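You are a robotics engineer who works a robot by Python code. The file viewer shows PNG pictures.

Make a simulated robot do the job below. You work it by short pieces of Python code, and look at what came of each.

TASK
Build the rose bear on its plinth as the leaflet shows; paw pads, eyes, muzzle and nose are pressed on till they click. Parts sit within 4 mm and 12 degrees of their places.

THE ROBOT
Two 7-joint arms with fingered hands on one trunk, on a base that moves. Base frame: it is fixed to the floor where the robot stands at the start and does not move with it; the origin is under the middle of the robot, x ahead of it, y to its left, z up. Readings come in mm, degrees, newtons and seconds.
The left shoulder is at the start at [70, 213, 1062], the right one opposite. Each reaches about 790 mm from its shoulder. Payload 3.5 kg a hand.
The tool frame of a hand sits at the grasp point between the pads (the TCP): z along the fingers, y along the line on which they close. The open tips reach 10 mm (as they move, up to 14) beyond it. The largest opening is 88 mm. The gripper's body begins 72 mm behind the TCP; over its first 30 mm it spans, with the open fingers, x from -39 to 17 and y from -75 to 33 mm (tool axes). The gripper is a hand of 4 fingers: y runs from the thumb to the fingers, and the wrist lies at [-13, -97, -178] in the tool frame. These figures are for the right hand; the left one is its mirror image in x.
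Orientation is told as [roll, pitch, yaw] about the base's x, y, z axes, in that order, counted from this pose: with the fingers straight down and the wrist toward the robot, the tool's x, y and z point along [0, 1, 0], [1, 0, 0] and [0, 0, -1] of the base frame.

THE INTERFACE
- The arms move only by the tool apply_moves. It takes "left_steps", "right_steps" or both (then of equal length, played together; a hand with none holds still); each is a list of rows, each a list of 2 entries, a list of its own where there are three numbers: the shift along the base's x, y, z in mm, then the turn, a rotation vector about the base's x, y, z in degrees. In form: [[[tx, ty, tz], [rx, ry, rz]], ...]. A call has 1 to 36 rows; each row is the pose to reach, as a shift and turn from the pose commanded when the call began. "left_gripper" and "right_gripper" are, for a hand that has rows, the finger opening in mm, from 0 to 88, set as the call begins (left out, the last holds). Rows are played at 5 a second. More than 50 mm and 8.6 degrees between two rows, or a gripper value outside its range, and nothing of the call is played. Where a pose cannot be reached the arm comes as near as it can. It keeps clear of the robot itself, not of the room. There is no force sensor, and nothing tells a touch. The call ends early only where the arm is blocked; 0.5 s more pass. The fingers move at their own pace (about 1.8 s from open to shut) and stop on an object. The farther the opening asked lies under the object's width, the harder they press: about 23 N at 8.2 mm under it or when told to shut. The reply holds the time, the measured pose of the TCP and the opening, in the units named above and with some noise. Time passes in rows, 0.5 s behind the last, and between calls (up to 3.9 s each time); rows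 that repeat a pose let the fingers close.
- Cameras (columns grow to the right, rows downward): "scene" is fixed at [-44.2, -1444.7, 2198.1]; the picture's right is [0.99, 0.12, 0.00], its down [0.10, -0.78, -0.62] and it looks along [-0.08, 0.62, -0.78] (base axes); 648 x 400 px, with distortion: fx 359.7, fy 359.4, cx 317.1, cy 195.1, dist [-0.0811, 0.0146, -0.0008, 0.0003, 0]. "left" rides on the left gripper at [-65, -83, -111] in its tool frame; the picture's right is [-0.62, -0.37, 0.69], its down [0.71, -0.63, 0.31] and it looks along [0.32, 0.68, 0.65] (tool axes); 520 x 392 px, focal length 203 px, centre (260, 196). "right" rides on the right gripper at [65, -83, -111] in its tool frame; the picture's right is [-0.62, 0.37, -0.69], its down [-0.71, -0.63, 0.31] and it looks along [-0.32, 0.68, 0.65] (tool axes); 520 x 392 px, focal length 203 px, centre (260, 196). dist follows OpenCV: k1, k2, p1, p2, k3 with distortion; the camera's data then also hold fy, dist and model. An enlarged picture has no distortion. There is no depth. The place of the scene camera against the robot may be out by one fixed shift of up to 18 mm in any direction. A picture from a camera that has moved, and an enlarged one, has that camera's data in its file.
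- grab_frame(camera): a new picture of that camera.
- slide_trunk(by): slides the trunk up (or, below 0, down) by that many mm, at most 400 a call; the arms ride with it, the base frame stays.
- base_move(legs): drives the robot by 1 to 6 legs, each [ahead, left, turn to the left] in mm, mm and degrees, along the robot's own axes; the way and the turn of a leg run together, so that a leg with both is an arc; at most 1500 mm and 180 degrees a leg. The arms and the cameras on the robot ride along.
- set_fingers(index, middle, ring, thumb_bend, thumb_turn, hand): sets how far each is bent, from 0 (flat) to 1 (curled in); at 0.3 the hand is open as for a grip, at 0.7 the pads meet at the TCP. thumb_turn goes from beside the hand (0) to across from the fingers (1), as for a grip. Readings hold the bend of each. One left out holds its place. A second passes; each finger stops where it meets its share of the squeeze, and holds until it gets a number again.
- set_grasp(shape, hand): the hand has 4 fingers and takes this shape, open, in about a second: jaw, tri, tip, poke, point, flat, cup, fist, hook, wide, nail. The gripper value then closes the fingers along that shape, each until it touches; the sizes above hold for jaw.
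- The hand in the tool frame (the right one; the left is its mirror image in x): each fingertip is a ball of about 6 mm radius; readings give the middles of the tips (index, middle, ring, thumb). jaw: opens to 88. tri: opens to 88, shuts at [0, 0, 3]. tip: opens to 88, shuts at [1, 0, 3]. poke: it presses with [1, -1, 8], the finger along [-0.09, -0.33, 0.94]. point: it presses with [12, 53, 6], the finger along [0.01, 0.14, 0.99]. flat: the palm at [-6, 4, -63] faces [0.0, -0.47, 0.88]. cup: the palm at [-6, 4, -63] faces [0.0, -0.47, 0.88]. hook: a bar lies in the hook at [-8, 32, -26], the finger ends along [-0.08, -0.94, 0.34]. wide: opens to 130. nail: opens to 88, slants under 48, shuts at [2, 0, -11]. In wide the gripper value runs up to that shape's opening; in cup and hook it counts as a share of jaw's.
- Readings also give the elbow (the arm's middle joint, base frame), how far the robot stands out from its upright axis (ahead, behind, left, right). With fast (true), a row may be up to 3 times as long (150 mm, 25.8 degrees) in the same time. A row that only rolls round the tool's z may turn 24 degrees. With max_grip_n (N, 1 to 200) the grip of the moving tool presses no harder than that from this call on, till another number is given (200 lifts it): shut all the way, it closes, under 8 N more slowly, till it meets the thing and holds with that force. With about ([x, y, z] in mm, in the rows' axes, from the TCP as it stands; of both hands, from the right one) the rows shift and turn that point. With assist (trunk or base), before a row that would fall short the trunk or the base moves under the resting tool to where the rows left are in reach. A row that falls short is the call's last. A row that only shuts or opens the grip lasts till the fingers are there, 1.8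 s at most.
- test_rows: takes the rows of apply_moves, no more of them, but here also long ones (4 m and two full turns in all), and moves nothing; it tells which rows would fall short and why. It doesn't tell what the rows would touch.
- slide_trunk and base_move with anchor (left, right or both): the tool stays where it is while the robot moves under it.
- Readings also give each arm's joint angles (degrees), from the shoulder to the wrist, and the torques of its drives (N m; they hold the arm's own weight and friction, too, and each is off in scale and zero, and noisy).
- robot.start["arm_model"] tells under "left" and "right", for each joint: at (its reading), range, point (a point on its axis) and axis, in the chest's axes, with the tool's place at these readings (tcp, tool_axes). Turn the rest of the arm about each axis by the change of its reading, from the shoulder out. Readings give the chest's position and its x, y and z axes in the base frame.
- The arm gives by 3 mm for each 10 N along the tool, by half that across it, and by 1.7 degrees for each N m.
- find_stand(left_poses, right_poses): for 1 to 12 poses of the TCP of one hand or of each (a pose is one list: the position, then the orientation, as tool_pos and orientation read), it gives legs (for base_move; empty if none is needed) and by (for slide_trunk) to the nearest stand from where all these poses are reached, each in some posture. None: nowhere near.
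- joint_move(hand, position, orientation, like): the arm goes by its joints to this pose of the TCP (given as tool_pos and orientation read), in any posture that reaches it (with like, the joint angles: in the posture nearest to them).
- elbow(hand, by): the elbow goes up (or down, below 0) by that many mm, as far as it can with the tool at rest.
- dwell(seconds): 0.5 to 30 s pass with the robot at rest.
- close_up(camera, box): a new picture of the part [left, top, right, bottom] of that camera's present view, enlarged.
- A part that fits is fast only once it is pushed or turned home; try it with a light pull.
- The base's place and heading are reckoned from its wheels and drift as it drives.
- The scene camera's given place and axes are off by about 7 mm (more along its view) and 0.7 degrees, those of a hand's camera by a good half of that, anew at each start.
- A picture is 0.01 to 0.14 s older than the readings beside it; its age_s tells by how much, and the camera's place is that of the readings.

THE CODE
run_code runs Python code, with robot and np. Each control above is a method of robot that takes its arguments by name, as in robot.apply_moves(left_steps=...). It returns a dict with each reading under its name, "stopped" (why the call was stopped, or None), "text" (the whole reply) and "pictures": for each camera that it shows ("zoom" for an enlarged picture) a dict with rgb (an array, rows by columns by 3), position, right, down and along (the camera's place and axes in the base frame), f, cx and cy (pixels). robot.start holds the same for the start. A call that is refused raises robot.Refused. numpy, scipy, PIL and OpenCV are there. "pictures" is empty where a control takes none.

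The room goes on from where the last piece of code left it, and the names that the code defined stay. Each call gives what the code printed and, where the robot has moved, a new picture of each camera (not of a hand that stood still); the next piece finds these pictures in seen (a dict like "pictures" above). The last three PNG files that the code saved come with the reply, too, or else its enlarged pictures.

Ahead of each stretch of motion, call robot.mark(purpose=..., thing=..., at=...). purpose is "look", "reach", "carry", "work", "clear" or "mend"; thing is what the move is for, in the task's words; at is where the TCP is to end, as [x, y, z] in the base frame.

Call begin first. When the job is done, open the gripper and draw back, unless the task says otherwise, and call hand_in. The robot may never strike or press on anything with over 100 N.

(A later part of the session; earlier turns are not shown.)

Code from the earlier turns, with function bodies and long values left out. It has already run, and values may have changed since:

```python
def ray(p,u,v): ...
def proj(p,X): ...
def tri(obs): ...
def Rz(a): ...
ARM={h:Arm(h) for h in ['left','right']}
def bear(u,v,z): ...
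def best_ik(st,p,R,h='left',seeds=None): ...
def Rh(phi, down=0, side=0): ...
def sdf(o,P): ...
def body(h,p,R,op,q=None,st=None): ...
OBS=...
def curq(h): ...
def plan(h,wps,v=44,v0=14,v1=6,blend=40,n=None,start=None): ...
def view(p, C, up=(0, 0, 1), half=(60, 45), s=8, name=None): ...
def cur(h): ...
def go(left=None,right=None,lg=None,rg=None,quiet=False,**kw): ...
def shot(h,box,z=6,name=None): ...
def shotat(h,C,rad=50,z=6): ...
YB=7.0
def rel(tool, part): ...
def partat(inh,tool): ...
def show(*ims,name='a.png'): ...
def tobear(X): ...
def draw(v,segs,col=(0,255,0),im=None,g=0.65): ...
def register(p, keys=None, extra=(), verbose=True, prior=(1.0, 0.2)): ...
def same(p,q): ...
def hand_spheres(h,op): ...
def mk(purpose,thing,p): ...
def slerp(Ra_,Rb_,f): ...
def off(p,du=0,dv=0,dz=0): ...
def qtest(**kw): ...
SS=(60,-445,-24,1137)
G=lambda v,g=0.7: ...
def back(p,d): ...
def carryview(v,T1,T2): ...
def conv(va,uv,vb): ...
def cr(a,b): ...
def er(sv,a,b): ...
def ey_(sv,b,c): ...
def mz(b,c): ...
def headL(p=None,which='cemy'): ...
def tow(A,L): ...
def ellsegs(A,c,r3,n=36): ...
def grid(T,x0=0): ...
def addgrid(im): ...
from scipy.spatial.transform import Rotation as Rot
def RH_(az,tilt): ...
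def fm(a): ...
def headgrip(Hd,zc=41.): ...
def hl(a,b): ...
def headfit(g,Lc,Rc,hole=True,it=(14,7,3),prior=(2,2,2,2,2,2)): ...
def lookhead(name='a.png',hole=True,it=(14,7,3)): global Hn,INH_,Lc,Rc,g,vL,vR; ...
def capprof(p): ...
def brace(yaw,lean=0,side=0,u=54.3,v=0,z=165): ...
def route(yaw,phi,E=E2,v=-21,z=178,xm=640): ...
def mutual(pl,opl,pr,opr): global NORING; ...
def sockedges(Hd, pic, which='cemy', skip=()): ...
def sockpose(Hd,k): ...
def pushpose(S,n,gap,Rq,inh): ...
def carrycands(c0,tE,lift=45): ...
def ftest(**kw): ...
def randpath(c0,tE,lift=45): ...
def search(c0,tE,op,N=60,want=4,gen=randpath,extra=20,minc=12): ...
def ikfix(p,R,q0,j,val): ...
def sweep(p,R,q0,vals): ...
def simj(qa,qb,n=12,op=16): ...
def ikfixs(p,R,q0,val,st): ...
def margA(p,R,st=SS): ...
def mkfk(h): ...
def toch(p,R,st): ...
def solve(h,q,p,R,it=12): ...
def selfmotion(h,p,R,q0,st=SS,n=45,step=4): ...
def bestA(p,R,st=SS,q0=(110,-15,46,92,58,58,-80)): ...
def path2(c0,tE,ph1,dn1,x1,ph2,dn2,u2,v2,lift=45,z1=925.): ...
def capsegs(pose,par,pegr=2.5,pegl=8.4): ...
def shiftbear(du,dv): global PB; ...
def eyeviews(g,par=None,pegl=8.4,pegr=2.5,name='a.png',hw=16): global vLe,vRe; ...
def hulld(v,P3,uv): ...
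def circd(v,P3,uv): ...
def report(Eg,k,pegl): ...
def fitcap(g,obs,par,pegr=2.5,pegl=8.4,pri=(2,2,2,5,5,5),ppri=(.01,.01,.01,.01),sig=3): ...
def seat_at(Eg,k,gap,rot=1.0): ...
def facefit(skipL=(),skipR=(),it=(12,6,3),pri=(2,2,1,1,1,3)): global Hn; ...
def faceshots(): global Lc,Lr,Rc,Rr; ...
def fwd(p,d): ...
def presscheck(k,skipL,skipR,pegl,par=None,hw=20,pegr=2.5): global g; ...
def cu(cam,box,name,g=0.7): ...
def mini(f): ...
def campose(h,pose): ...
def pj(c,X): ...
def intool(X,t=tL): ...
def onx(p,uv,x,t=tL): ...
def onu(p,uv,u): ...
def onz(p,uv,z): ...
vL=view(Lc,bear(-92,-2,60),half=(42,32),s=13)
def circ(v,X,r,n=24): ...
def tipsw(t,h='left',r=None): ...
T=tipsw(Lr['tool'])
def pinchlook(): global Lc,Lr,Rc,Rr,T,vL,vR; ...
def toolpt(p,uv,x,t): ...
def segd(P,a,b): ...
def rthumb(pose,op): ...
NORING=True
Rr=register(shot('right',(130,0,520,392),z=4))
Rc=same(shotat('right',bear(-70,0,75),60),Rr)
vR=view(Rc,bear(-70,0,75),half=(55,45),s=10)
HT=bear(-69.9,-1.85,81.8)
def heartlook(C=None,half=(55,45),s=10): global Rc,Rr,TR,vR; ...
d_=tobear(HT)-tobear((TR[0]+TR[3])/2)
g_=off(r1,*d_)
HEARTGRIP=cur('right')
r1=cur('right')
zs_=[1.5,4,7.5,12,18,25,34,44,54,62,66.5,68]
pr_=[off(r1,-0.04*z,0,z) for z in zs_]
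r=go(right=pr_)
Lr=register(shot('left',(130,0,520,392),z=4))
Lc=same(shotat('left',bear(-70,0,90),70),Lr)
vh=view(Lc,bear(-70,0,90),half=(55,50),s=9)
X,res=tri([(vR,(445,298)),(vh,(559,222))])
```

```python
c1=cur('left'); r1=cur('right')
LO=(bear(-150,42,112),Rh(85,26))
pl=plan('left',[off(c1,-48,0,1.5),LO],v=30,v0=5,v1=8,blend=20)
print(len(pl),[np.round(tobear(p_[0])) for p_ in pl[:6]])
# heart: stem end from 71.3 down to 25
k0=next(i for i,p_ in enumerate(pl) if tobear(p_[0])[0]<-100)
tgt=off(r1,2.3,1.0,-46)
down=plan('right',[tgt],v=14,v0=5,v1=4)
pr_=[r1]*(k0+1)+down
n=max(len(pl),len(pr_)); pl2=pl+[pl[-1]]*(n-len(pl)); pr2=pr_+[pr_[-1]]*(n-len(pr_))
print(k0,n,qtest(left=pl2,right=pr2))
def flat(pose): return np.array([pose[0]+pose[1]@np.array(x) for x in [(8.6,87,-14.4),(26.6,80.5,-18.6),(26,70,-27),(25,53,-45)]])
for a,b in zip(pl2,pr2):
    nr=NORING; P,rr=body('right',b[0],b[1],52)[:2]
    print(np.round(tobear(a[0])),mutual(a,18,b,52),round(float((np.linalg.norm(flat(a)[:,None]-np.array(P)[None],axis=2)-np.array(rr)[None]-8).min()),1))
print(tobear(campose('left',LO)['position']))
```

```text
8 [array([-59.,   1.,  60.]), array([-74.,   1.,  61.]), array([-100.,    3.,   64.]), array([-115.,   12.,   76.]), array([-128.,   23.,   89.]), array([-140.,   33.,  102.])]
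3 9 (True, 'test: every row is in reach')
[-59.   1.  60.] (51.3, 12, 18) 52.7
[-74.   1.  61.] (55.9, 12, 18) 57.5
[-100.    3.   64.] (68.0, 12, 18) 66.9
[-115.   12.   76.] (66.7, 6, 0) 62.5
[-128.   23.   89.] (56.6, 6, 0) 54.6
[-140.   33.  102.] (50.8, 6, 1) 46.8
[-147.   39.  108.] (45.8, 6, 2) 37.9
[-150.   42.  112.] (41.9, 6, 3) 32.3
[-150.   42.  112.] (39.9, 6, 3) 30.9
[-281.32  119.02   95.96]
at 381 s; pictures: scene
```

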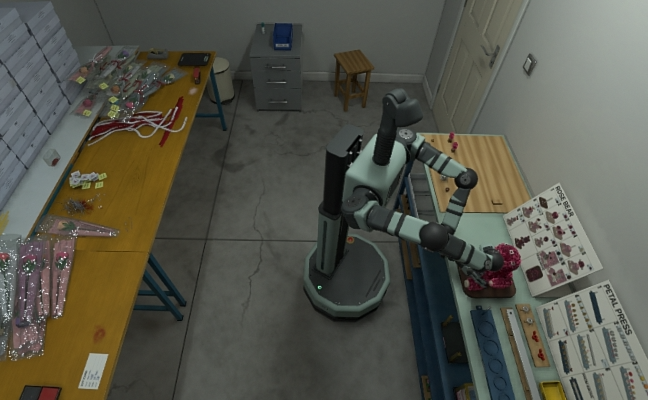

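```python
pl2=[off(c1,-1.0,0,0.5)]+pl2; pr2=[r1]+pr2
print(qtest(left=pl2,right=pr2))
mk('mend','dropped eye and heart',LO[0])
r=go(left=pl2,right=pr2)
print('left',r['left_opening'],r['left_fingertips'],r['right_opening'])
def stemlook(name=None):
    global Rr,Rc,vR,Lr,Lc,vL
    Rr=register(shot('right',(130,0,520,392),z=4)); Lr=register(shot('left',(130,0,520,392),z=4))
    C=bear(-66,0,25)
    Rc=same(shotat('right',C,30),Rr); Lc=same(shotat('left',C,30),Lr)
    vR=view(Rc,C,half=(20,20),s=22); vL=view(Lc,C,half=(20,20),s=22)
    show(G(vL,0.55),name='a.png'); show(G(vR,0.55),name='b.png')
stemlook()
```

```text
(True, 'test: every row is in reach')
t 383.4 left [ 495.74 -659.18  907.  ] [63.9, -4.4, -82.8] err [-0.98 -2.39 -1.48] [ 0.09  0.03 -0.06] open 13.6 q [81, 15, 68, 119, 4, 93, -138] chest 1139.3
t 383.4 right [ 579.9 -693.5  902.2] [-26.7, -0.4, 95.1] err [-1.85  0.04 -1.05] [0.37 0.34 0.04] open 51.2 q [113, 10, 25, 74, -22, -37, -113] chest 1139.3
left 13.6 [[-5.2, 16.3, 4.3], [8.6, 87.0, -14.4], [26.6, 80.5, -18.6], [-5.1, -12.1, 2.7]] 51.2
reg right 26 d [-0.13  1.66 -0.07  0.12  0.01  0.21] rms 0.09 true-cmd [-1.42  1.91 -0.85] [0.48 0.31 0.26]
reg left 195 d [-0.05  2.07  0.7   0.13  0.07  0.09] rms 0.09 true-cmd [-0.99  0.95 -0.18] [ 0.23  0.11 -0.01]
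at 383 s; pictures: scene, right, left, a.png, b.png
```

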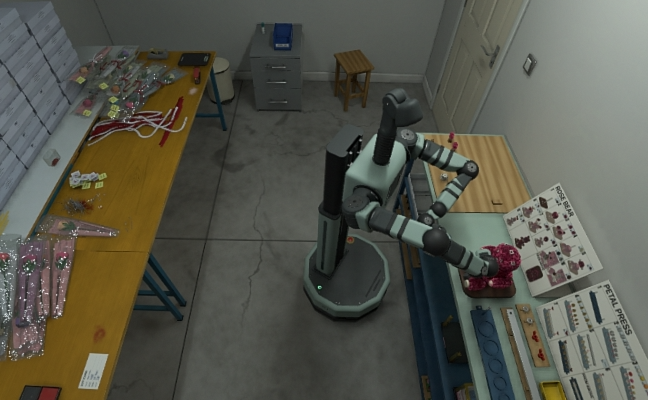

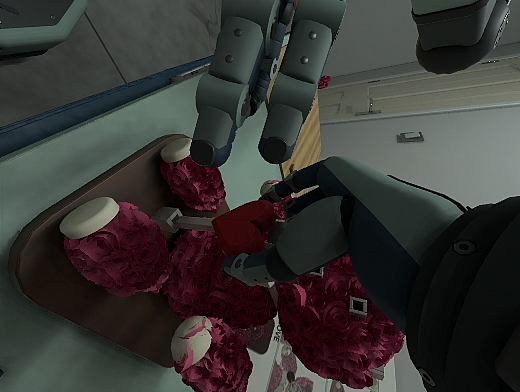

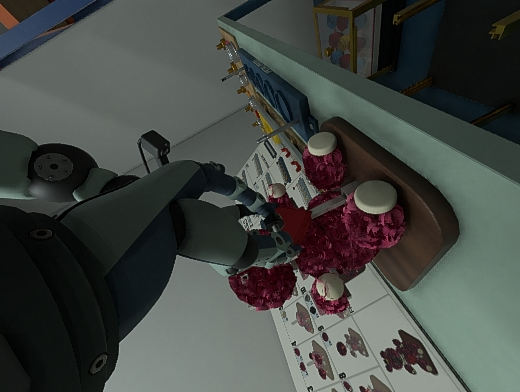

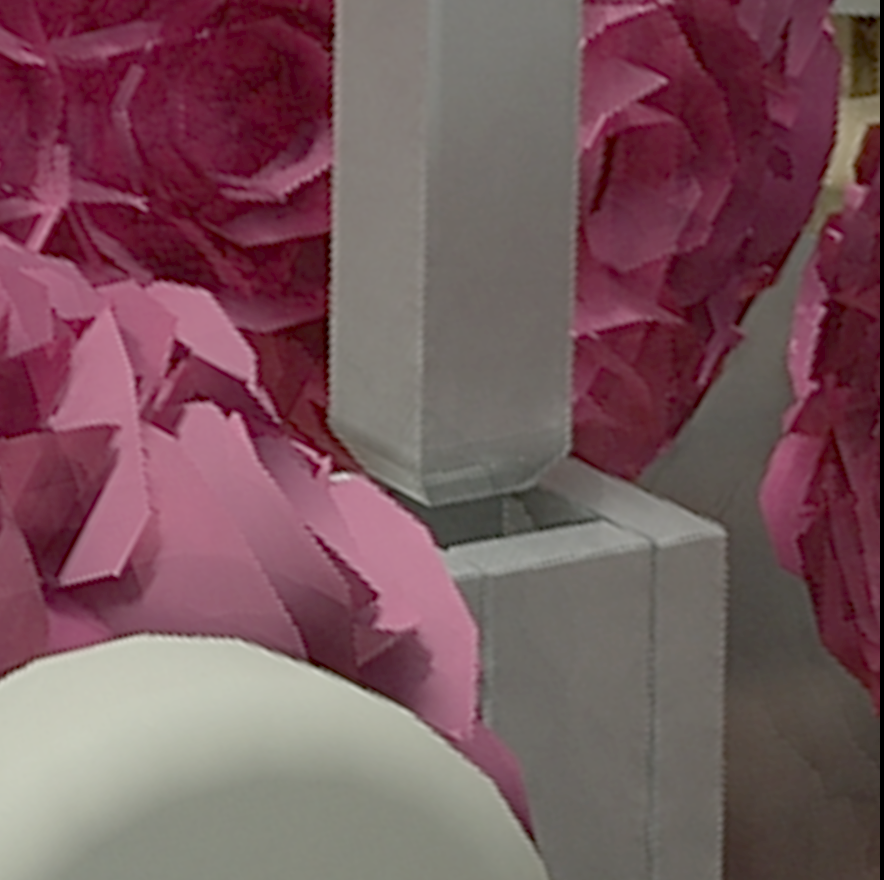

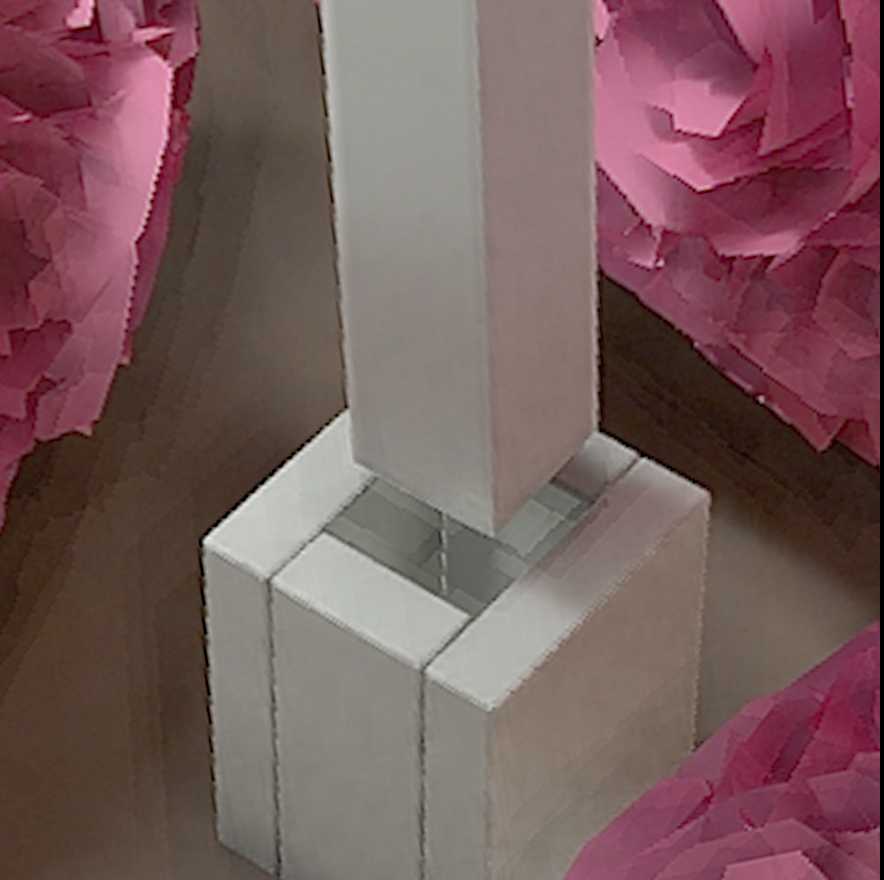

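```python
def tb(a,b):
    X,res=tri([(vL,a),(vR,b)]); return np.round(tobear(X),2),res
print('sock outer FR',tb((725,531),(490,707)))
print('sock inner FR',tb((603,520),(471,615)))
zt=tb((725,531),(490,707))[0][2]
oc=[onz(vR,uv,zt) for uv in [(204,541),(490,707),(709,495)]]; print(np.round(oc,2),'centre',np.round((oc[0]+oc[2])/2,2))
print('stem FR',tb((568,452),(497,537)),'FL',tb((421,474),(354,460)))
zq=tb((568,452),(497,537))[0][2]
sc=[onz(vR,uv,zq) for uv in [(354,460),(497,537),(595,428)]]; print(np.round(sc,2),'centre',np.round((sc[0]+sc[2])/2,2))
print('stem top FR',tb((580,10),(478,150)))
```

```text
sock outer FR (array([-74.74,  -9.84,  21.52]), array([0., 0.]))
sock inner FR (array([-70.97,  -5.76,  21.58]), array([0.1, 0.1]))
[[-75.09   6.48  21.52]
 [-74.74  -9.84  21.52]
 [-58.38  -9.74  21.52]] centre [-66.74  -1.63  21.52]
stem FR (array([-68.53,  -5.3 ,  24.29]), array([0., 0.])) FL (array([-68.99,   2.62,  24.48]), array([0.1, 0.1]))
[[-68.9    2.69  24.29]
 [-68.57  -5.34  24.29]
 [-60.43  -4.63  24.29]] centre [-64.66  -0.97  24.29]
stem top FR (array([-68.98,  -4.54,  45.9 ]), array([1.2, 1.2]))
at 383 s; pictures: none, as the robot has not moved
```

```python
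r1=cur('right')
S0=bear(-64.7,-1.0,24.3)
dR=Rz(YB)@Rot.from_rotvec(np.radians([-0.6,1.3,-2.3])).as_matrix()@Rz(YB).T
def hp(f,du,dv,dz):
    Rf=Rot.from_rotvec(Rot.from_matrix(dR).as_rotvec()*f).as_matrix()
    return (S0+Rf@(r1[0]-S0)+Rz(YB)@np.array([du,dv,dz]),Rf@r1[1])
pr_=[hp(0.6,-1.4,-0.45,0),hp(1,-2.1,-0.65,-0.2),hp(1,-2.1,-0.65,-1.2)]+[hp(1,-2.1,-0.65,-z) for z in (2.8,4.8,7.5,11,15,18.5,20.8,21.8)]
print(qtest(right=pr_),np.round(tobear(pr_[-1][0])-tobear(HEARTGRIP[0]),1))
mk('mend','heart',pr_[-1][0])
r=go(right=pr_)
Rr=register(shot('right',(130,0,520,392),z=4)); Lr=register(shot('left',(130,0,520,392),z=4))
C_=bear(-68,0,50)
Rc=same(shotat('right',C_,50),Rr); Lc=same(shotat('left',C_,50),Lr)
vR=view(Rc,C_,half=(40,45),s=10); vL=view(Lc,C_,half=(40,45),s=10)
show(G(vL,0.55),name='a.png'); show(G(vR,0.55),name='b.png')
```

```text
(True, 'test: every row is in reach') [-0.7  1.3  0.3]
t 386.1 right [ 579.6 -693.2  881.6] [-26.2, 0.8, 93.0] err [-1.85  0.02  0.07] [-0.15 -0.5   0.24] open 50.9 q [111, 9, 24, 74, -22, -34, -113] chest 1139.4
reg right 31 d [-0.62  0.71  0.62  0.11  0.02  0.34] rms 0.2 true-cmd [-1.77  1.07  1.18] [ 0.08 -0.39  0.57]
reg left 190 d [-0.06  2.15  0.7   0.07  0.1   0.14] rms 0.08 true-cmd [-0.92  1.2  -0.24] [0.23 0.08 0.01]
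at 386 s; pictures: scene, right, a.png, b.png
```

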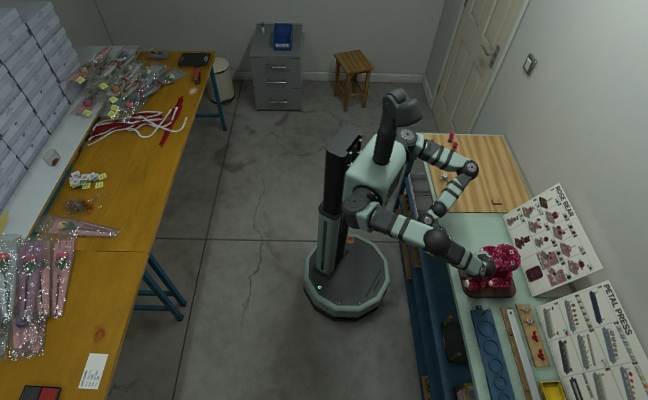

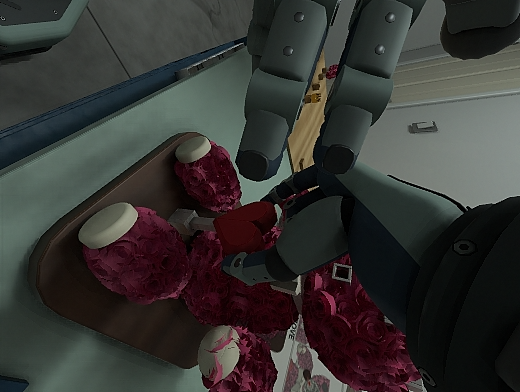

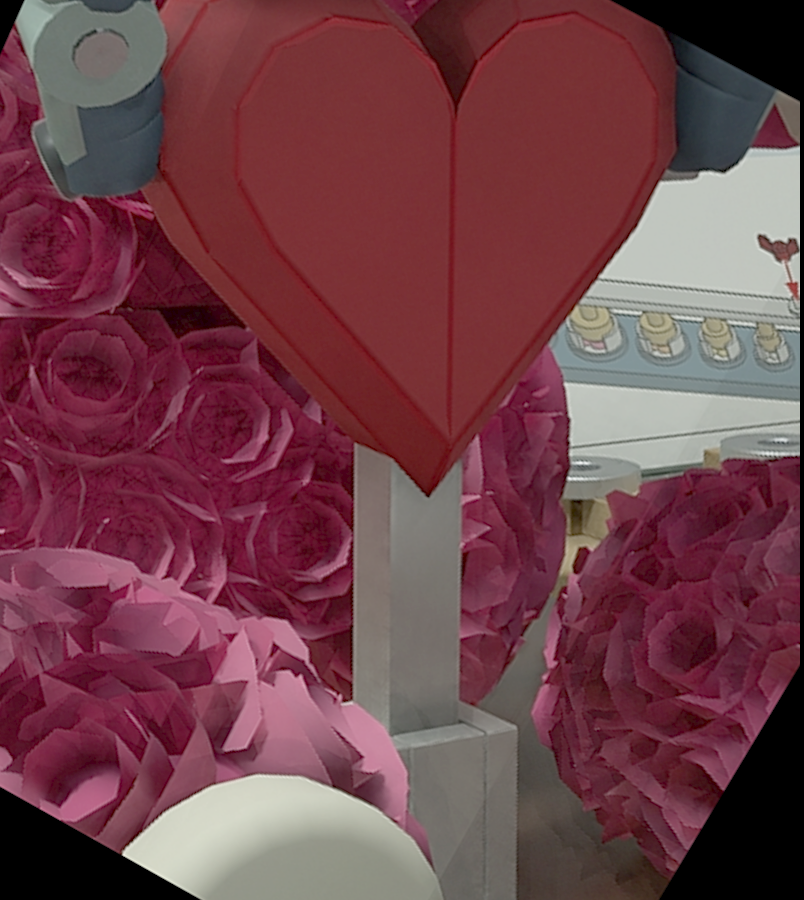

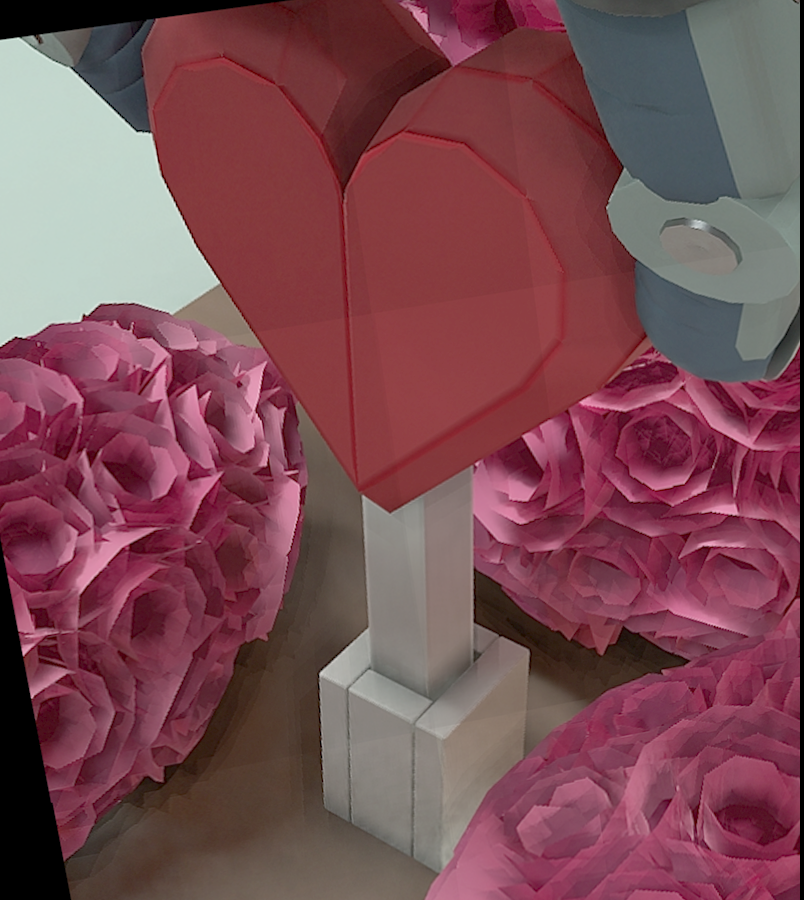

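```python
print('heart tip',tb((428,497),(389,512)),'front tip',tb((451,438),(360,488)))
mini(best_ik); print(SS); print([a for a in dir(ARM['left']) if not a.startswith('__')])
tL=Lr['tool']
Ce=tL[0]+tL[1]@np.array([-3.3,3,3.7])
Le=same(shotat('left',Ce,22),Lr)
vE=view(Le,Ce,up=tL[1][:,0],half=(20,16),s=26)
Re=np.column_stack([tL[1][:,2],tL[1][:,0],tL[1][:,1]])
print(np.linalg.det(Re)); mini(capsegs); mini(capprof)
show(G(vE,0.45),name='a.png')
```

```text
heart tip (array([-71.65,  -1.35,  45.46]), array([0.3, 0.3])) front tip (array([-76.33,  -1.4 ,  51.89]), array([0.6, 0.6]))
best_ik : (-1, None) =best seeds ARM h BINA at (90, 40, 0, 80, 0, 0, 0) 60 30 h 'left' COMPbool(==) -30 30 80 0 0 90 (60, 30, 0, 80, 0, 0, -90) =q0 ARM h BINA ik tochest st, p R CALL q0 CALLINTRINSIC_LIST_TO_TUPLE 'it' 35 CALL =q, e =m e 2 COMPbool(<) m, best 0 BINA COMPbool(>) m, q =best best 0 BINA 15 COMPbool(>) best RETU best RETU

(60, -445, -24, 1137)
['R', 'at', 'ax', 'fk', 'ik', 'pt', 'rng', 'tcp']
1.000000000000001
capsegs : np linspace|self 0 2 np pi BINA* 25 CALL =t =L par 0 BINA 0 par 0 BINA par 1 BINA pegr, pegl 2 BINA+ pegr 1.5 BINA- pegl =r_, z np stack|self r_ np cos|self t CALL BINA* r_ np sin|self t CALL BINA* 0 t BINA* z BINA+ 1 CALL =P, L range 24 CALL i =i, P i BINA P, i 1 BINA+ BINA =i BINA+= =L tow pose, L CALL RETU =i

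capprof : p 0 BINA 0 p 0 BINA p 1 BINA p 0 BINA 0.68 BINA* p 1 BINA p 2 BINA 0.72 BINA* BINA+ 0.01 p 1 BINA p 2 BINA BINA+ RETU
at 386 s; pictures: a.png
```

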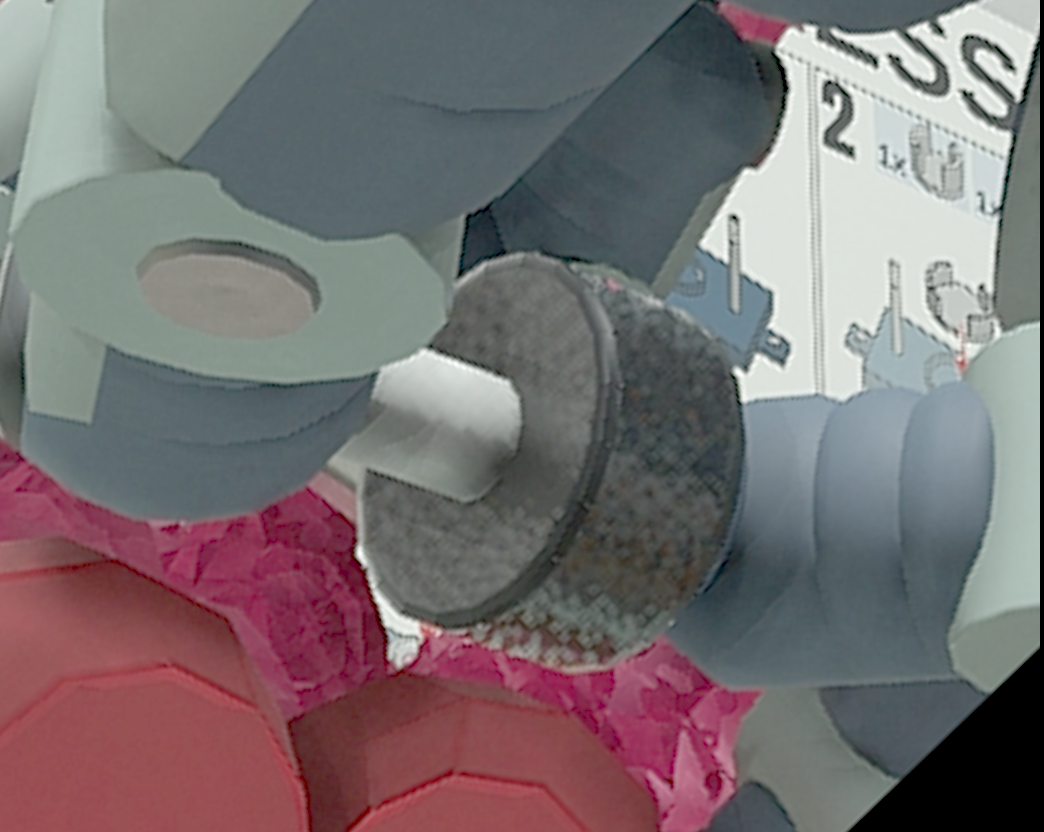

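```python
from scipy.optimize import least_squares
def circpts(pose,r,z,n=180):
    t=np.linspace(0,2*np.pi,n+1); return np.stack([r*np.cos(t),r*np.sin(t),0*t+z],1)@pose[1].T+pose[0]
def d2poly(U,uv):
    a=U[:-1]; d=U[1:]-a; t=np.clip(((uv-a)*d).sum(1)/(d*d).sum(1).clip(1e-12),0,1); Q=a+t[:,None]*d
    k=np.argmin(np.linalg.norm(Q-uv,axis=1)); n=np.array([-d[k,1],d[k,0]]); n/=np.linalg.norm(n)+1e-12; return (uv-Q[k])@n
def fitc(g,obs,pri=(2,2,2,6,6),sig=3,lines=()):
    # obs: (view,r,z,[uv]) ; lines: (view,r,z0,z1,[uv]) silhouette of a cylinder
    def mod(x): return (g[0]+g[1]@x[:3],g[1]@Rot.from_rotvec(np.radians([x[3],x[4],0])).as_matrix())
    def res(x):
        p=mod(x); o=[]
        for v,r_,z,uvs in obs:
            if r_==0:
                o+=list((proj(v,(p[0]+p[1][:,2]*z)[None])[0]-np.array(uvs[0]))/sig); continue
            U=proj(v,circpts(p,r_,z)); o+=[d2poly(U,np.array(uv,float))/sig for uv in uvs]
        for v,r_,uvs in lines:
            for uv in uvs:
                d=ray(v,*uv); n=np.cross(d,p[1][:,2]); n/=np.linalg.norm(n); D_=np.linalg.norm(p[0]-v['position'])
                o.append((abs((p[0]-v['position'])@n)-r_)*v['f']/D_/sig)
        return np.r_[o,x/np.array(pri)]
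    s=least_squares(res,np.zeros(5),loss='soft_l1',f_scale=1.5)
    sd=np.sqrt(np.diag(np.linalg.inv(s.jac.T@s.jac))); print('x',np.round(s.x,2),'sd',np.round(sd,2),'res',np.round(s.fun[:-5],1))
    return mod(s.x)
g=(tL[0]+tL[1]@np.array([-3.3,0.3,3.7]),Re)
obs=[(vE,7.36,0.3,[(525,252),(580,280),(612,360),(604,440),(575,520),(520,588),(450,626),(385,600),(359,530),(470,268)]),
     (vE,7.36,6.6,[(720,340),(744,430),(735,520),(700,590),(640,652)]),(vE,2.45,0,[(520,415),(505,465),(470,500),(505,380)])]
Eg=fitc(g,obs,lines=[(vE,2.45,[(430,348),(400,477)]),(vE,7.36,[(620,277),(520,655)])])
INL=rel(tL,Eg); print(np.round(INL[0],2),np.round(INL[1][:,2],3))
def capL(pose,pegl=8.0):
    out=[]
    for r_,z in [(7.36,0),(7.36,6.6),(5.0,9.2),(2.45,0),(2.45,-pegl+1.4),(1.4,-pegl)]:
        P=circpts(pose,r_,z,24); out+=[(P[i],P[i+1]) for i in range(24)]
    return out
show(draw(vE,capL(Eg),g=0.45),name='a.png')
ST_=(62.3,-439.8,-24.5,1139)
print(best_ik(ST_,*cur('left'),'left',seeds=[curq('left')]),curq('left')); print(best_ik(ST_,*cur('right'),'right',seeds=[curq('right')]),curq('right'))
print(ARM['left'].rng,ARM['right'].rng)
```

```text
x [-2.83 -2.85 -1.5   1.71  2.57] sd [0.64 0.34 0.5  0.73 0.68] res [ 0.9  2.1  0.2  0.4  0.2  1.7  1.3 -0.3 -0.9 -0.9  0.5 -0.7 -3.  -2.3 -1.4 -0.4  0.1 -0.5  0.7  0.1 -0.8  0.7 -1.1]
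[-6.15 -1.2   0.87] [-0.03  1.    0.04]
(np.float64(22.05888395856465), array([  75.87,   15.55,   78.02,  117.25,   22.91,   92.94, -128.45])) [  81.4   15.4   68.5  119.1    3.5   93.2 -138.5]
(np.float64(30.473085418751943), array([ 110.48,    7.47,   21.81,   71.25,  -25.38,  -35.44, -109.96])) [ 111.4    8.6   24.4   74.1  -21.6  -34.  -112.9]
[[ -66.  170.]
 [ -23.  147.]
 [-147.  147.]
 [   2.  144.]
 [ -84.   84.]
 [-115.  115.]
 [-172.  172.]] [[ -66.  170.]
 [ -23.  147.]
 [-147.  147.]
 [   2.  144.]
 [ -84.   84.]
 [-115.  115.]
 [-172.  172.]]
at 386 s; pictures: a.png
```

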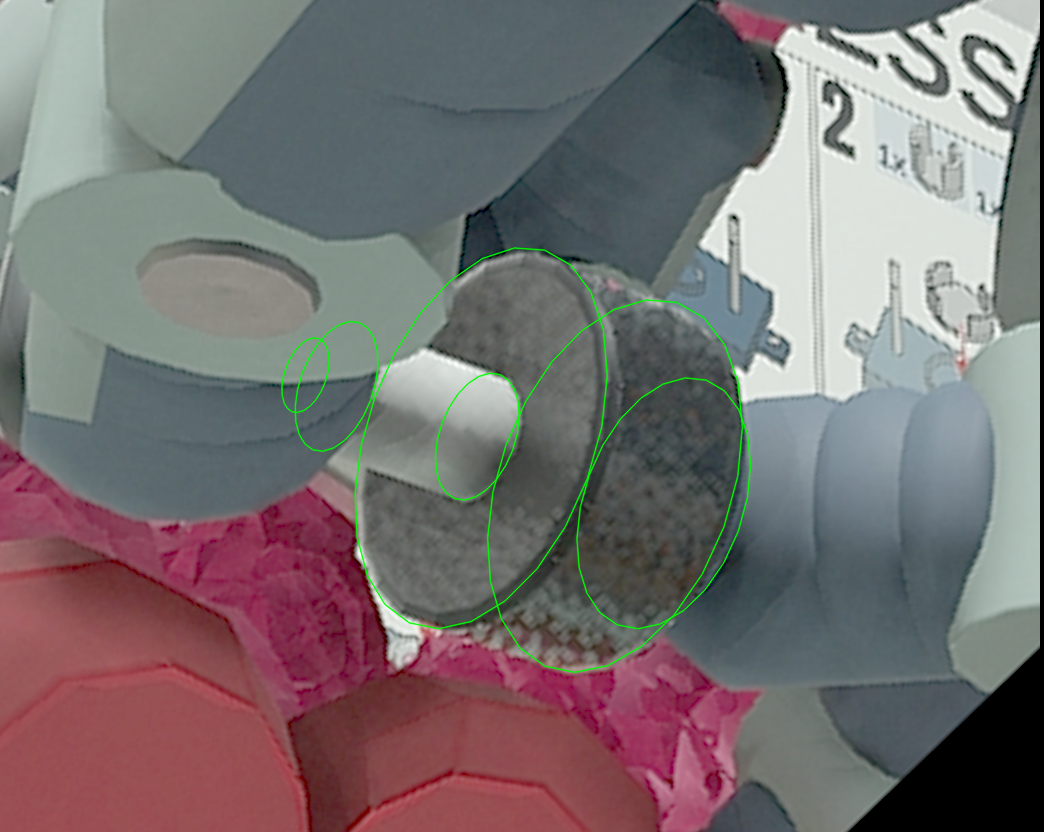

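```python
INL=(np.array([-4.8,0.2,2.6]),INL[1])
TAU=12
M_=np.column_stack([[0,0,-1.],[1,0,0],[0,-1,0]])@Rot.from_euler('y',TAU,degrees=True).as_matrix()
def pair(Epos,RL):
    lp=(Epos-RL@INL[0],RL); RR=RL@M_
    rp=(Epos+RL@INL[1][:,2]*6.0-RR@np.array([0,0,3.5]),RR)
    return lp,rp
def ang(A,B_): return np.degrees(np.linalg.norm(Rot.from_matrix(A@B_.T).as_rotvec()))
qL=curq('left'); qR=curq('right')
SL=bear(-32.5,19.5,178)
def Rins(ph): return Rh(ph,0)@Rot.from_euler('y',TAU,degrees=True).as_matrix()
for ph_ in (-90,-45,0,30,60,90):
    Ri=Rins(ph_); m,q=best_ik(ST_,SL-Ri[:,2]*10,Ri,'right',seeds=[qR]); print('ins',ph_,round(m,1),None if q is None else np.round(q))
out=[]
for pos in [(-100,110,165)]:
  for ph_ in (60,75,90,105,120,135):
    for dn_ in (20,40,60,80):
      for sd_ in (0,-25,-50):
        RL=Rh(ph_,dn_,sd_); lp,rp=pair(bear(*pos),RL)
        m1,q1=best_ik(ST_,*lp,'left',seeds=[qL])
        if m1<8: continue
        m2,q2=best_ik(ST_,*rp,'right',seeds=[qR,np.array([100,10,20,70,0,0,0.])])
        if m2<8: continue
        out.append((round(ang(RL,cur('left')[1])),round(ang(rp[1],cur('right')[1])),round(ang(rp[1],Rins(0))),round(ang(rp[1],Rins(60))),pos,ph_,dn_,sd_,round(m1),round(m2),np.round(q1).astype(int).tolist(),np.round(q2).astype(int).tolist()))
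out.sort(key=lambda o:o[0]+o[1]+min(o[2],o[3]))
for o in out[:20]: print(o)
```

```text
ins -90 22.5 [ 112.   12.   14.   90.  -58.    5. -150.]
ins -45 21.4 [  80.   27.   51.   78.  -63.  -10. -133.]
ins 0 17.6 [  51.   21.   85.   70.  -66.  -15. -113.]
ins 30 15.0 [  40.   12.   98.   70.  -69.   -9. -100.]
ins 60 12.4 [ 34.   5. 106.  75. -72.   3. -89.]
ins 90 9.6 [ 32.  -1. 111.  82. -74.  20. -80.]
(28, 82, 78, 95, (-100, 110, 165), 60, 20, -25, 12, 44, [122, -8, 23, 132, 43, 101, -27], [69, 21, 82, 60, -29, -63, -63])
(47, 96, 49, 64, (-100, 110, 165), 75, 20, -50, 11, 34, [118, 28, 6, 123, -67, 14, -161], [61, 30, 75, 84, -50, -27, -78])
(28, 103, 68, 75, (-100, 110, 165), 90, 20, -25, 9, 34, [123, 13, 9, 134, -62, 53, -163], [45, 11, 110, 51, -37, -73, -68])
(52, 105, 45, 56, (-100, 110, 165), 90, 20, -50, 9, 27, [125, 20, 0, 123, -62, 14, -163], [45, 22, 90, 74, -57, -37, -81])
(25, 106, 81, 79, (-100, 110, 165), 75, 40, -25, 11, 46, [92, 52, 77, 133, 18, 44, -129], [55, 23, 93, 66, -32, -54, -52])
(27, 98, 88, 92, (-100, 110, 165), 60, 40, -25, 10, 45, [110, 41, 42, 134, -23, 56, -130], [65, 22, 87, 62, -21, -61, -51])
(47, 112, 61, 56, (-100, 110, 165), 75, 40, -50, 21, 36, [113, 53, 49, 123, -3, 5, -142], [57, 31, 78, 89, -48, -19, -65])
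(31, 116, 75, 68, (-100, 110, 165), 90, 40, -25, 14, 42, [88, 50, 91, 130, 38, 34, -131], [45, 19, 100, 66, -42, -51, -53])
(44, 105, 69, 69, (-100, 110, 165), 60, 40, -50, 18, 47, [116, 50, 36, 126, -21, 14, -135], [70, 34, 71, 90, -37, -21, -57])
(38, 114, 67, 68, (-100, 110, 165), 105, 20, -25, 10, 20, [117, 39, 43, 134, -2, 47, -156], [37, 1, 127, 44, -29, -83, -77])
(55, 121, 56, 45, (-100, 110, 165), 90, 40, -50, 22, 27, [110, 53, 60, 120, 13, -2, -150], [43, 24, 89, 83, -57, -22, -73])
(42, 126, 72, 57, (-100, 110, 165), 105, 40, -25, 18, 34, [91, 46, 94, 126, 50, 24, -136], [35, 12, 108, 62, -50, -52, -55])
(64, 130, 54, 36, (-100, 110, 165), 105, 40, -50, 13, 21, [110, 50, 67, 117, 26, -7, -159], [30, 12, 102, 73, -63, -33, -77])
(55, 130, 77, 53, (-100, 110, 165), 75, 60, -50, 32, 38, [88, 50, 97, 112, 43, -5, -130], [54, 32, 80, 94, -46, -9, -53])
(39, 122, 93, 78, (-100, 110, 165), 75, 60, -25, 22, 51, [79, 46, 110, 122, 57, 25, -106], [55, 28, 92, 75, -27, -42, -39])
(44, 130, 86, 65, (-100, 110, 165), 90, 60, -25, 27, 44, [87, 45, 103, 117, 57, 12, -117], [47, 27, 92, 81, -40, -31, -43])
(49, 123, 84, 68, (-100, 110, 165), 60, 60, -50, 26, 51, [83, 54, 100, 118, 38, 6, -119], [63, 35, 78, 91, -33, -18, -43])
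(63, 137, 71, 40, (-100, 110, 165), 90, 60, -50, 30, 27, [95, 46, 91, 107, 48, -15, -142], [42, 26, 87, 93, -57, -6, -65])
(55, 136, 71, 49, (-100, 110, 165), 120, 40, -25, 23, 23, [97, 41, 92, 121, 57, 15, -142], [26, 0, 121, 56, -55, -58, -57])
(53, 138, 81, 52, (-100, 110, 165), 105, 60, -25, 25, 33, [94, 41, 97, 111, 59, 1, -129], [39, 23, 95, 83, -51, -24, -50])
at 386 s; pictures: none, as the robot has not moved
```

```python
def hbody(h,pose,op,flatf=False):
    global NORING
    nr=NORING; NORING=True
    S=hand_spheres(h,op); NORING=nr
    s=1 if h=='left' else -1
    S=np.array([x for x in S if not (abs(x[0]-9*s)<0.01 and x[2]>-45 and x[1]>0)])   # drop the middle finger
    if flatf: S=np.vstack([[x for x in S if not(abs(x[0])>=20 and x[2]>-46)],[(8.6,87,-14.4,6.5),(9,76,-24,7),(9,58,-42,8),(26.6,80.5,-18.6,6.5),(26,70,-27,7),(25,53,-45,8)]])
    else: S=np.vstack([S,[(8*s,18,-29,8),(8*s,-3,-33,7.5),(22*s,16,-29,8),(22*s,-5,-36,7.5)]])
    return S[:,:3]@pose[1].T+pose[0],S[:,3]
def mut2(lp,lo,rp,ro,lflat=True):
    A,ra=hbody('left',lp,lo,lflat); B_,rb=hbody('right',rp,ro)
    d=np.linalg.norm(A[:,None]-B_[None],axis=2)-ra[:,None]-rb[None]; i,j=np.unravel_index(d.argmin(),d.shape); return round(float(d.min()),1),int(i),int(j)
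def clr2(h,pose,op,flatf=False,skip=()):
    P,rr=hbody(h,pose,op,flatf); o=[(round(float((sdf(v,P)-rr).min()),1),k) for k,v in OBS.items() if k not in skip]; return min(o)
r1=cur('right'); c1=cur('left')
rdown=off(r1,0,0,-1.9)
for pos,a3 in [((-100,95,160),(72,38,-28)),((-95,85,160),(65,30,-28)),((-100,95,165),(75,45,-40)),((-90,100,165),(62,35,-35))]:
    LP,RP=pair(bear(*pos),Rh(*a3))
    pl=plan('left',[LP],v=25,v0=6,v1=5)
    RPRE=back(RP,38)
    pr_=plan('right',[back(rdown,40),(bear(-125,0,150),slerp(r1[1],RP[1],0.5)),RPRE],v=35,v0=8,v1=6,start=rdown)
    n=max(len(pl),len(pr_)); pl2=pl+[pl[-1]]*(n-len(pl)); pr2=pr_+[pr_[-1]]*(n-len(pr_))
    Ri=Rins(-38); INS=(SL-Ri[:,2]*10-Rz(YB)@[12,0,0],Ri)
    p3=plan('right',[INS],v=35,start=RP)
    print(pos,a3,len(pl),len(pr_),len(p3),qtest(left=pl2+[LP]*(1+len(p3)),right=pr2+[RP]+p3))
    print('  mut',min(mut2(a,18,b,64) for a,b in zip(pl2,pr2)),mut2(LP,18,RP,24),'clear',min(clr2('right',b,64,skip=('heart',)) for b in pr2[2:]),min(clr2('left',a,18,True) for a in pl2),clr2('right',RP,24),round(ang(RP[1],Ri)))
```

```text
(-100, 95, 160) (72, 38, -28) 9 21 19 (True, 'test: every row is in reach')
  mut (-13.7, 24, 4) (7.0, 0, 15) clear (11.6, 'pad2') (33.2, 'pad1') (5.1, 'pad2') 96
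(-95, 85, 160) (65, 30, -28) 9 20 18 (True, 'test: every row is in reach')
  mut (-11.9, 21, 4) (7.0, 0, 15) clear (17.6, 'head') (33.1, 'pad1') (11.8, 'pad2') 91
(-100, 95, 165) (75, 45, -40) 12 23 18 (True, 'test: every row is in reach')
  mut (-0.8, 24, 4) (7.0, 0, 15) clear (23.7, 'head') (33.1, 'pad1') (25.7, 'pad2') 96
(-90, 100, 165) (62, 35, -35) 10 20 18 (True, 'test: every row is in reach')
  mut (-13.2, 24, 4) (7.0, 0, 15) clear (18.9, 'head') (33.1, 'pad1') (16.7, 'head') 92
at 386 s; pictures: scene
```

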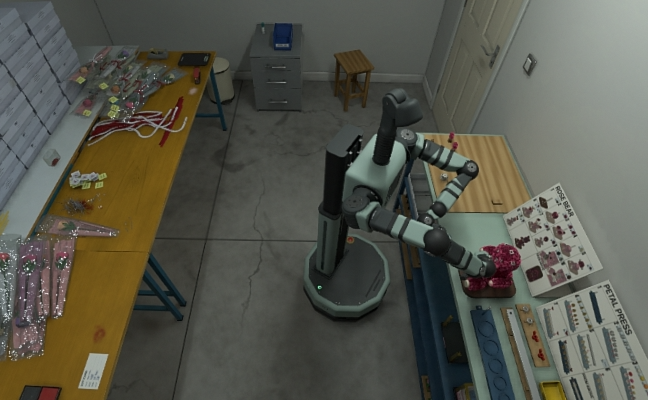

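```python
LP,RP=pair(bear(-100,100,168),Rh(75,45,-40))
print('right axes',np.round(Rz(YB).T@RP[1],2))
pl=plan('left',[off(c1,5,35,10),LP],v=30,v0=8,v1=5)
for mid,f in [((-115,-25,160),0.5),((-110,-30,165),0.6),((-105,-20,165),0.6)]:
    RPRE=off(back(RP,30),0,0,0)
    RPRE=(RPRE[0]-RP[1][:,0]*4,RP[1])
    pr_=plan('right',[back(rdown,42),(bear(*mid),slerp(r1[1],RP[1],f)),(back(RP,70)[0]-RP[1][:,0]*14,RP[1]),RPRE],v=35,v0=8,v1=6,start=rdown)
    n=max(len(pl),len(pr_)); pl2=pl+[pl[-1]]*(n-len(pl)); pr2=pr_+[pr_[-1]]*(n-len(pr_))
    print(mid,len(pl),len(pr_),qtest(left=pl2,right=pr2))
    print([mut2(a,18,b,64 if i<6 else 30)[0] for i,(a,b) in enumerate(zip(pl2,pr2))]); print([clr2('right',b,64,skip=('heart',))[0] for b in pr2])
```

```text
right axes [[-0.63  0.69  0.36]
 [ 0.27 -0.24  0.93]
 [ 0.73  0.68 -0.03]]
(-115, -25, 160) 12 24 (True, 'test: every row is in reach')
[20.7, 18.8, 17.5, 14.4, 11.1, 11.0, 13.5, 19.4, 26.6, 35.3, 38.8, 40.0, 39.3, 38.2, 37.2, 36.0, 34.4, 33.1, 32.1, 31.3, 30.5, 26.3, 20.0, 16.3]
[-0.4, 16.0, 23.6, 24.1, 25.5, 27.7, 30.5, 33.9, 37.9, 42.2, 46.6, 49.2, 48.8, 45.4, 43.5, 41.0, 37.3, 35.0, 34.0, 34.1, 32.3, 31.8, 30.5, 30.0]
(-110, -30, 165) 12 24 (True, 'test: every row is in reach')
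[20.7, 18.8, 17.7, 14.9, 12.6, 13.0, 16.9, 23.7, 30.5, 38.7, 45.0, 47.7, 49.9, 49.7, 46.3, 42.6, 39.4, 36.5, 34.1, 32.2, 30.6, 26.3, 20.0, 16.3]
[-0.4, 16.0, 23.1, 22.7, 23.1, 24.2, 26.1, 28.6, 31.7, 35.2, 39.1, 43.2, 45.3, 46.6, 46.8, 43.4, 38.9, 35.3, 33.7, 33.8, 32.3, 31.8, 30.5, 30.0]
(-105, -20, 165) 12 24 (True, 'test: every row is in reach')
[20.7, 18.8, 17.9, 15.2, 13.7, 13.2, 16.5, 21.6, 28.2, 34.9, 40.8, 44.2, 44.9, 44.8, 43.2, 41.2, 38.6, 36.2, 34.1, 32.3, 30.7, 26.3, 20.0, 16.3]
[-0.4, 16.0, 22.9, 22.1, 22.0, 22.6, 23.7, 25.4, 27.6, 30.2, 33.1, 36.3, 39.4, 41.0, 41.2, 40.7, 37.5, 33.9, 32.6, 33.2, 32.2, 31.8, 30.5, 30.0]
at 386 s; pictures: scene
```

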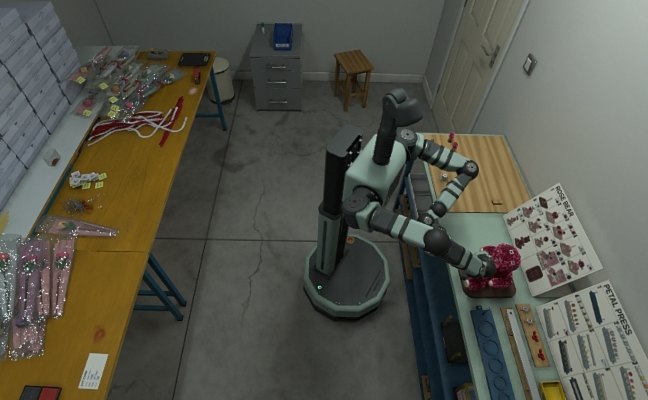

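```python
m_=[mut2(a,18,b,66)[0] for a,b in zip(pl2,pr2)]; print(min(m_),m_[-4:])
assert min(m_)>8
mk('mend','heart',rdown[0])
r=go(right=[off(r1,0,0,-1.2),rdown])
mk('clear','heart',pr2[3][0])
r=go(right=[rdown],rg=66)
mk('mend','dropped eye, hand-over',RPRE[0])
r=go(left=pl2,right=pr2)
print(r['left_opening'],r['left_fingertips'],r['right_fingertips'])
```

```text
13.2 [32.4, 27.5, 23.1, 21.1]
t 386.7 right [ 578.8 -693.2  879.3] [-26.1, 0.6, 93.0] err [-2.65  0.02 -0.33] [ 0.05 -0.39  0.24] open 51.1 q [111, 9, 24, 74, -22, -34, -113] chest 1139.3
t 388.2 right [ 579.4 -693.9  878.7] [-25.9, 0.4, 92.9] err [-2.05 -0.68 -0.93] [ 0.24 -0.18  0.14] open 67.1 q [111, 9, 24, 74, -22, -34, -113] chest 1139.3
t 394.1 left [ 543.74 -592.86  971.2 ] [44.1, -10.5, -114.0] err [0.64 1.16 1.64] [ 0.   -0.1   0.23] open 13.5 q [74, 55, 106, 126, 34, 19, -137] chest 1139.4
t 394.1 right [ 529.02 -632.03  963.5 ] [87.3, -42.9, -14.2] err [-3.33  0.9   0.08] [-0.09  0.21 -0.14] open 66.1 q [54, 35, 87, 83, -39, -33, -55] chest 1139.4
13.5 [[-5.2, 16.3, 4.3], [8.6, 87.0, -14.4], [26.6, 80.5, -18.6], [-5.1, -12.1, 2.7]] [[0.6, 39.1, 2.6], [-7.3, -4.6, -39.5], [-21.2, -6.0, -47.1], [0.3, -39.4, 2.5]]
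at 394 s; pictures: scene, right, left
```

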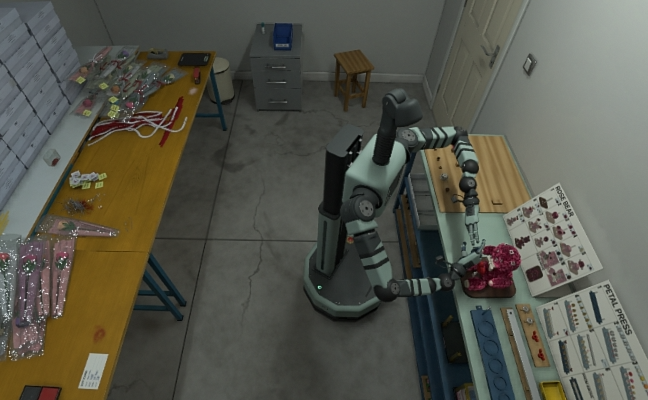

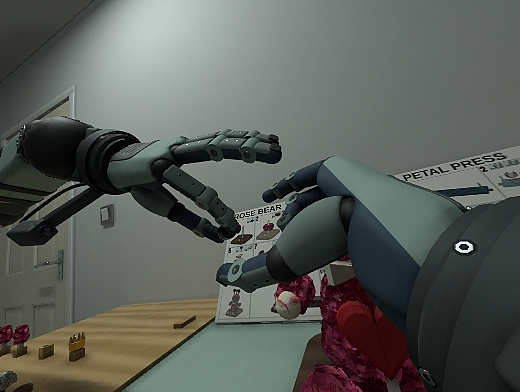

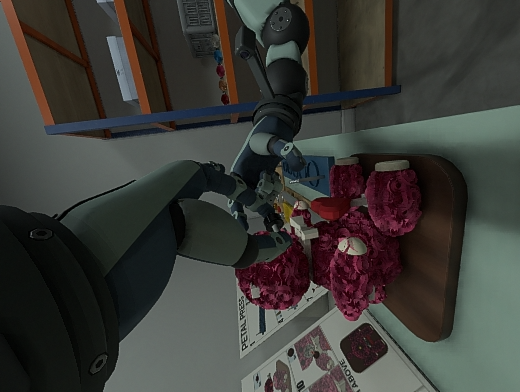

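```python
def handlook(hw=(20,17),C=None,extra=True):
    global Rr,Rc,vR,Lr,Lc,vL,tL,tR,TR,T,Eg
    Rr=register(shot('right',(100,100,520,392),z=4)); Lr=register(shot('left',(200,100,520,392),z=4))
    tL=Lr['tool']; tR=Rr['tool']; Eg=partat(INL,tL)
    C=Eg[0]+Eg[1][:,2]*4 if C is None else C
    Rc=same(shotat('right',C,max(hw)*1.3),Rr); Lc=same(shotat('left',C,max(hw)*1.3),Lr)
    vL=view(Lc,C,up=tL[1][:,0],half=hw,s=500/hw[0]); vR=view(Rc,C,up=tR[1][:,1],half=hw,s=500/hw[0])
    TR=tipsw(tR,'right'); T=tipsw(tL)
    for v,nm in ((vL,'a.png'),(vR,'b.png')):
        im=draw(v,capL(Eg),g=0.5); im=draw(v,circ(v,TR[0],6)+circ(v,TR[3],6),col=(255,255,0),im=im); show(im,name=nm)
handlook()
```

```text
reg right 167 d [-0.24  0.54 -1.55 -0.    0.14  0.06] rms 0.05 true-cmd [-2.33  1.17 -1.27] [-0.06  0.34 -0.01]
reg left 160 d [-0.2   1.53 -0.13  0.05  0.06  0.03] rms 0.06 true-cmd [-0.21  2.24  0.71] [ 0.11 -0.02  0.19]
at 394 s; pictures: a.png, b.png
```

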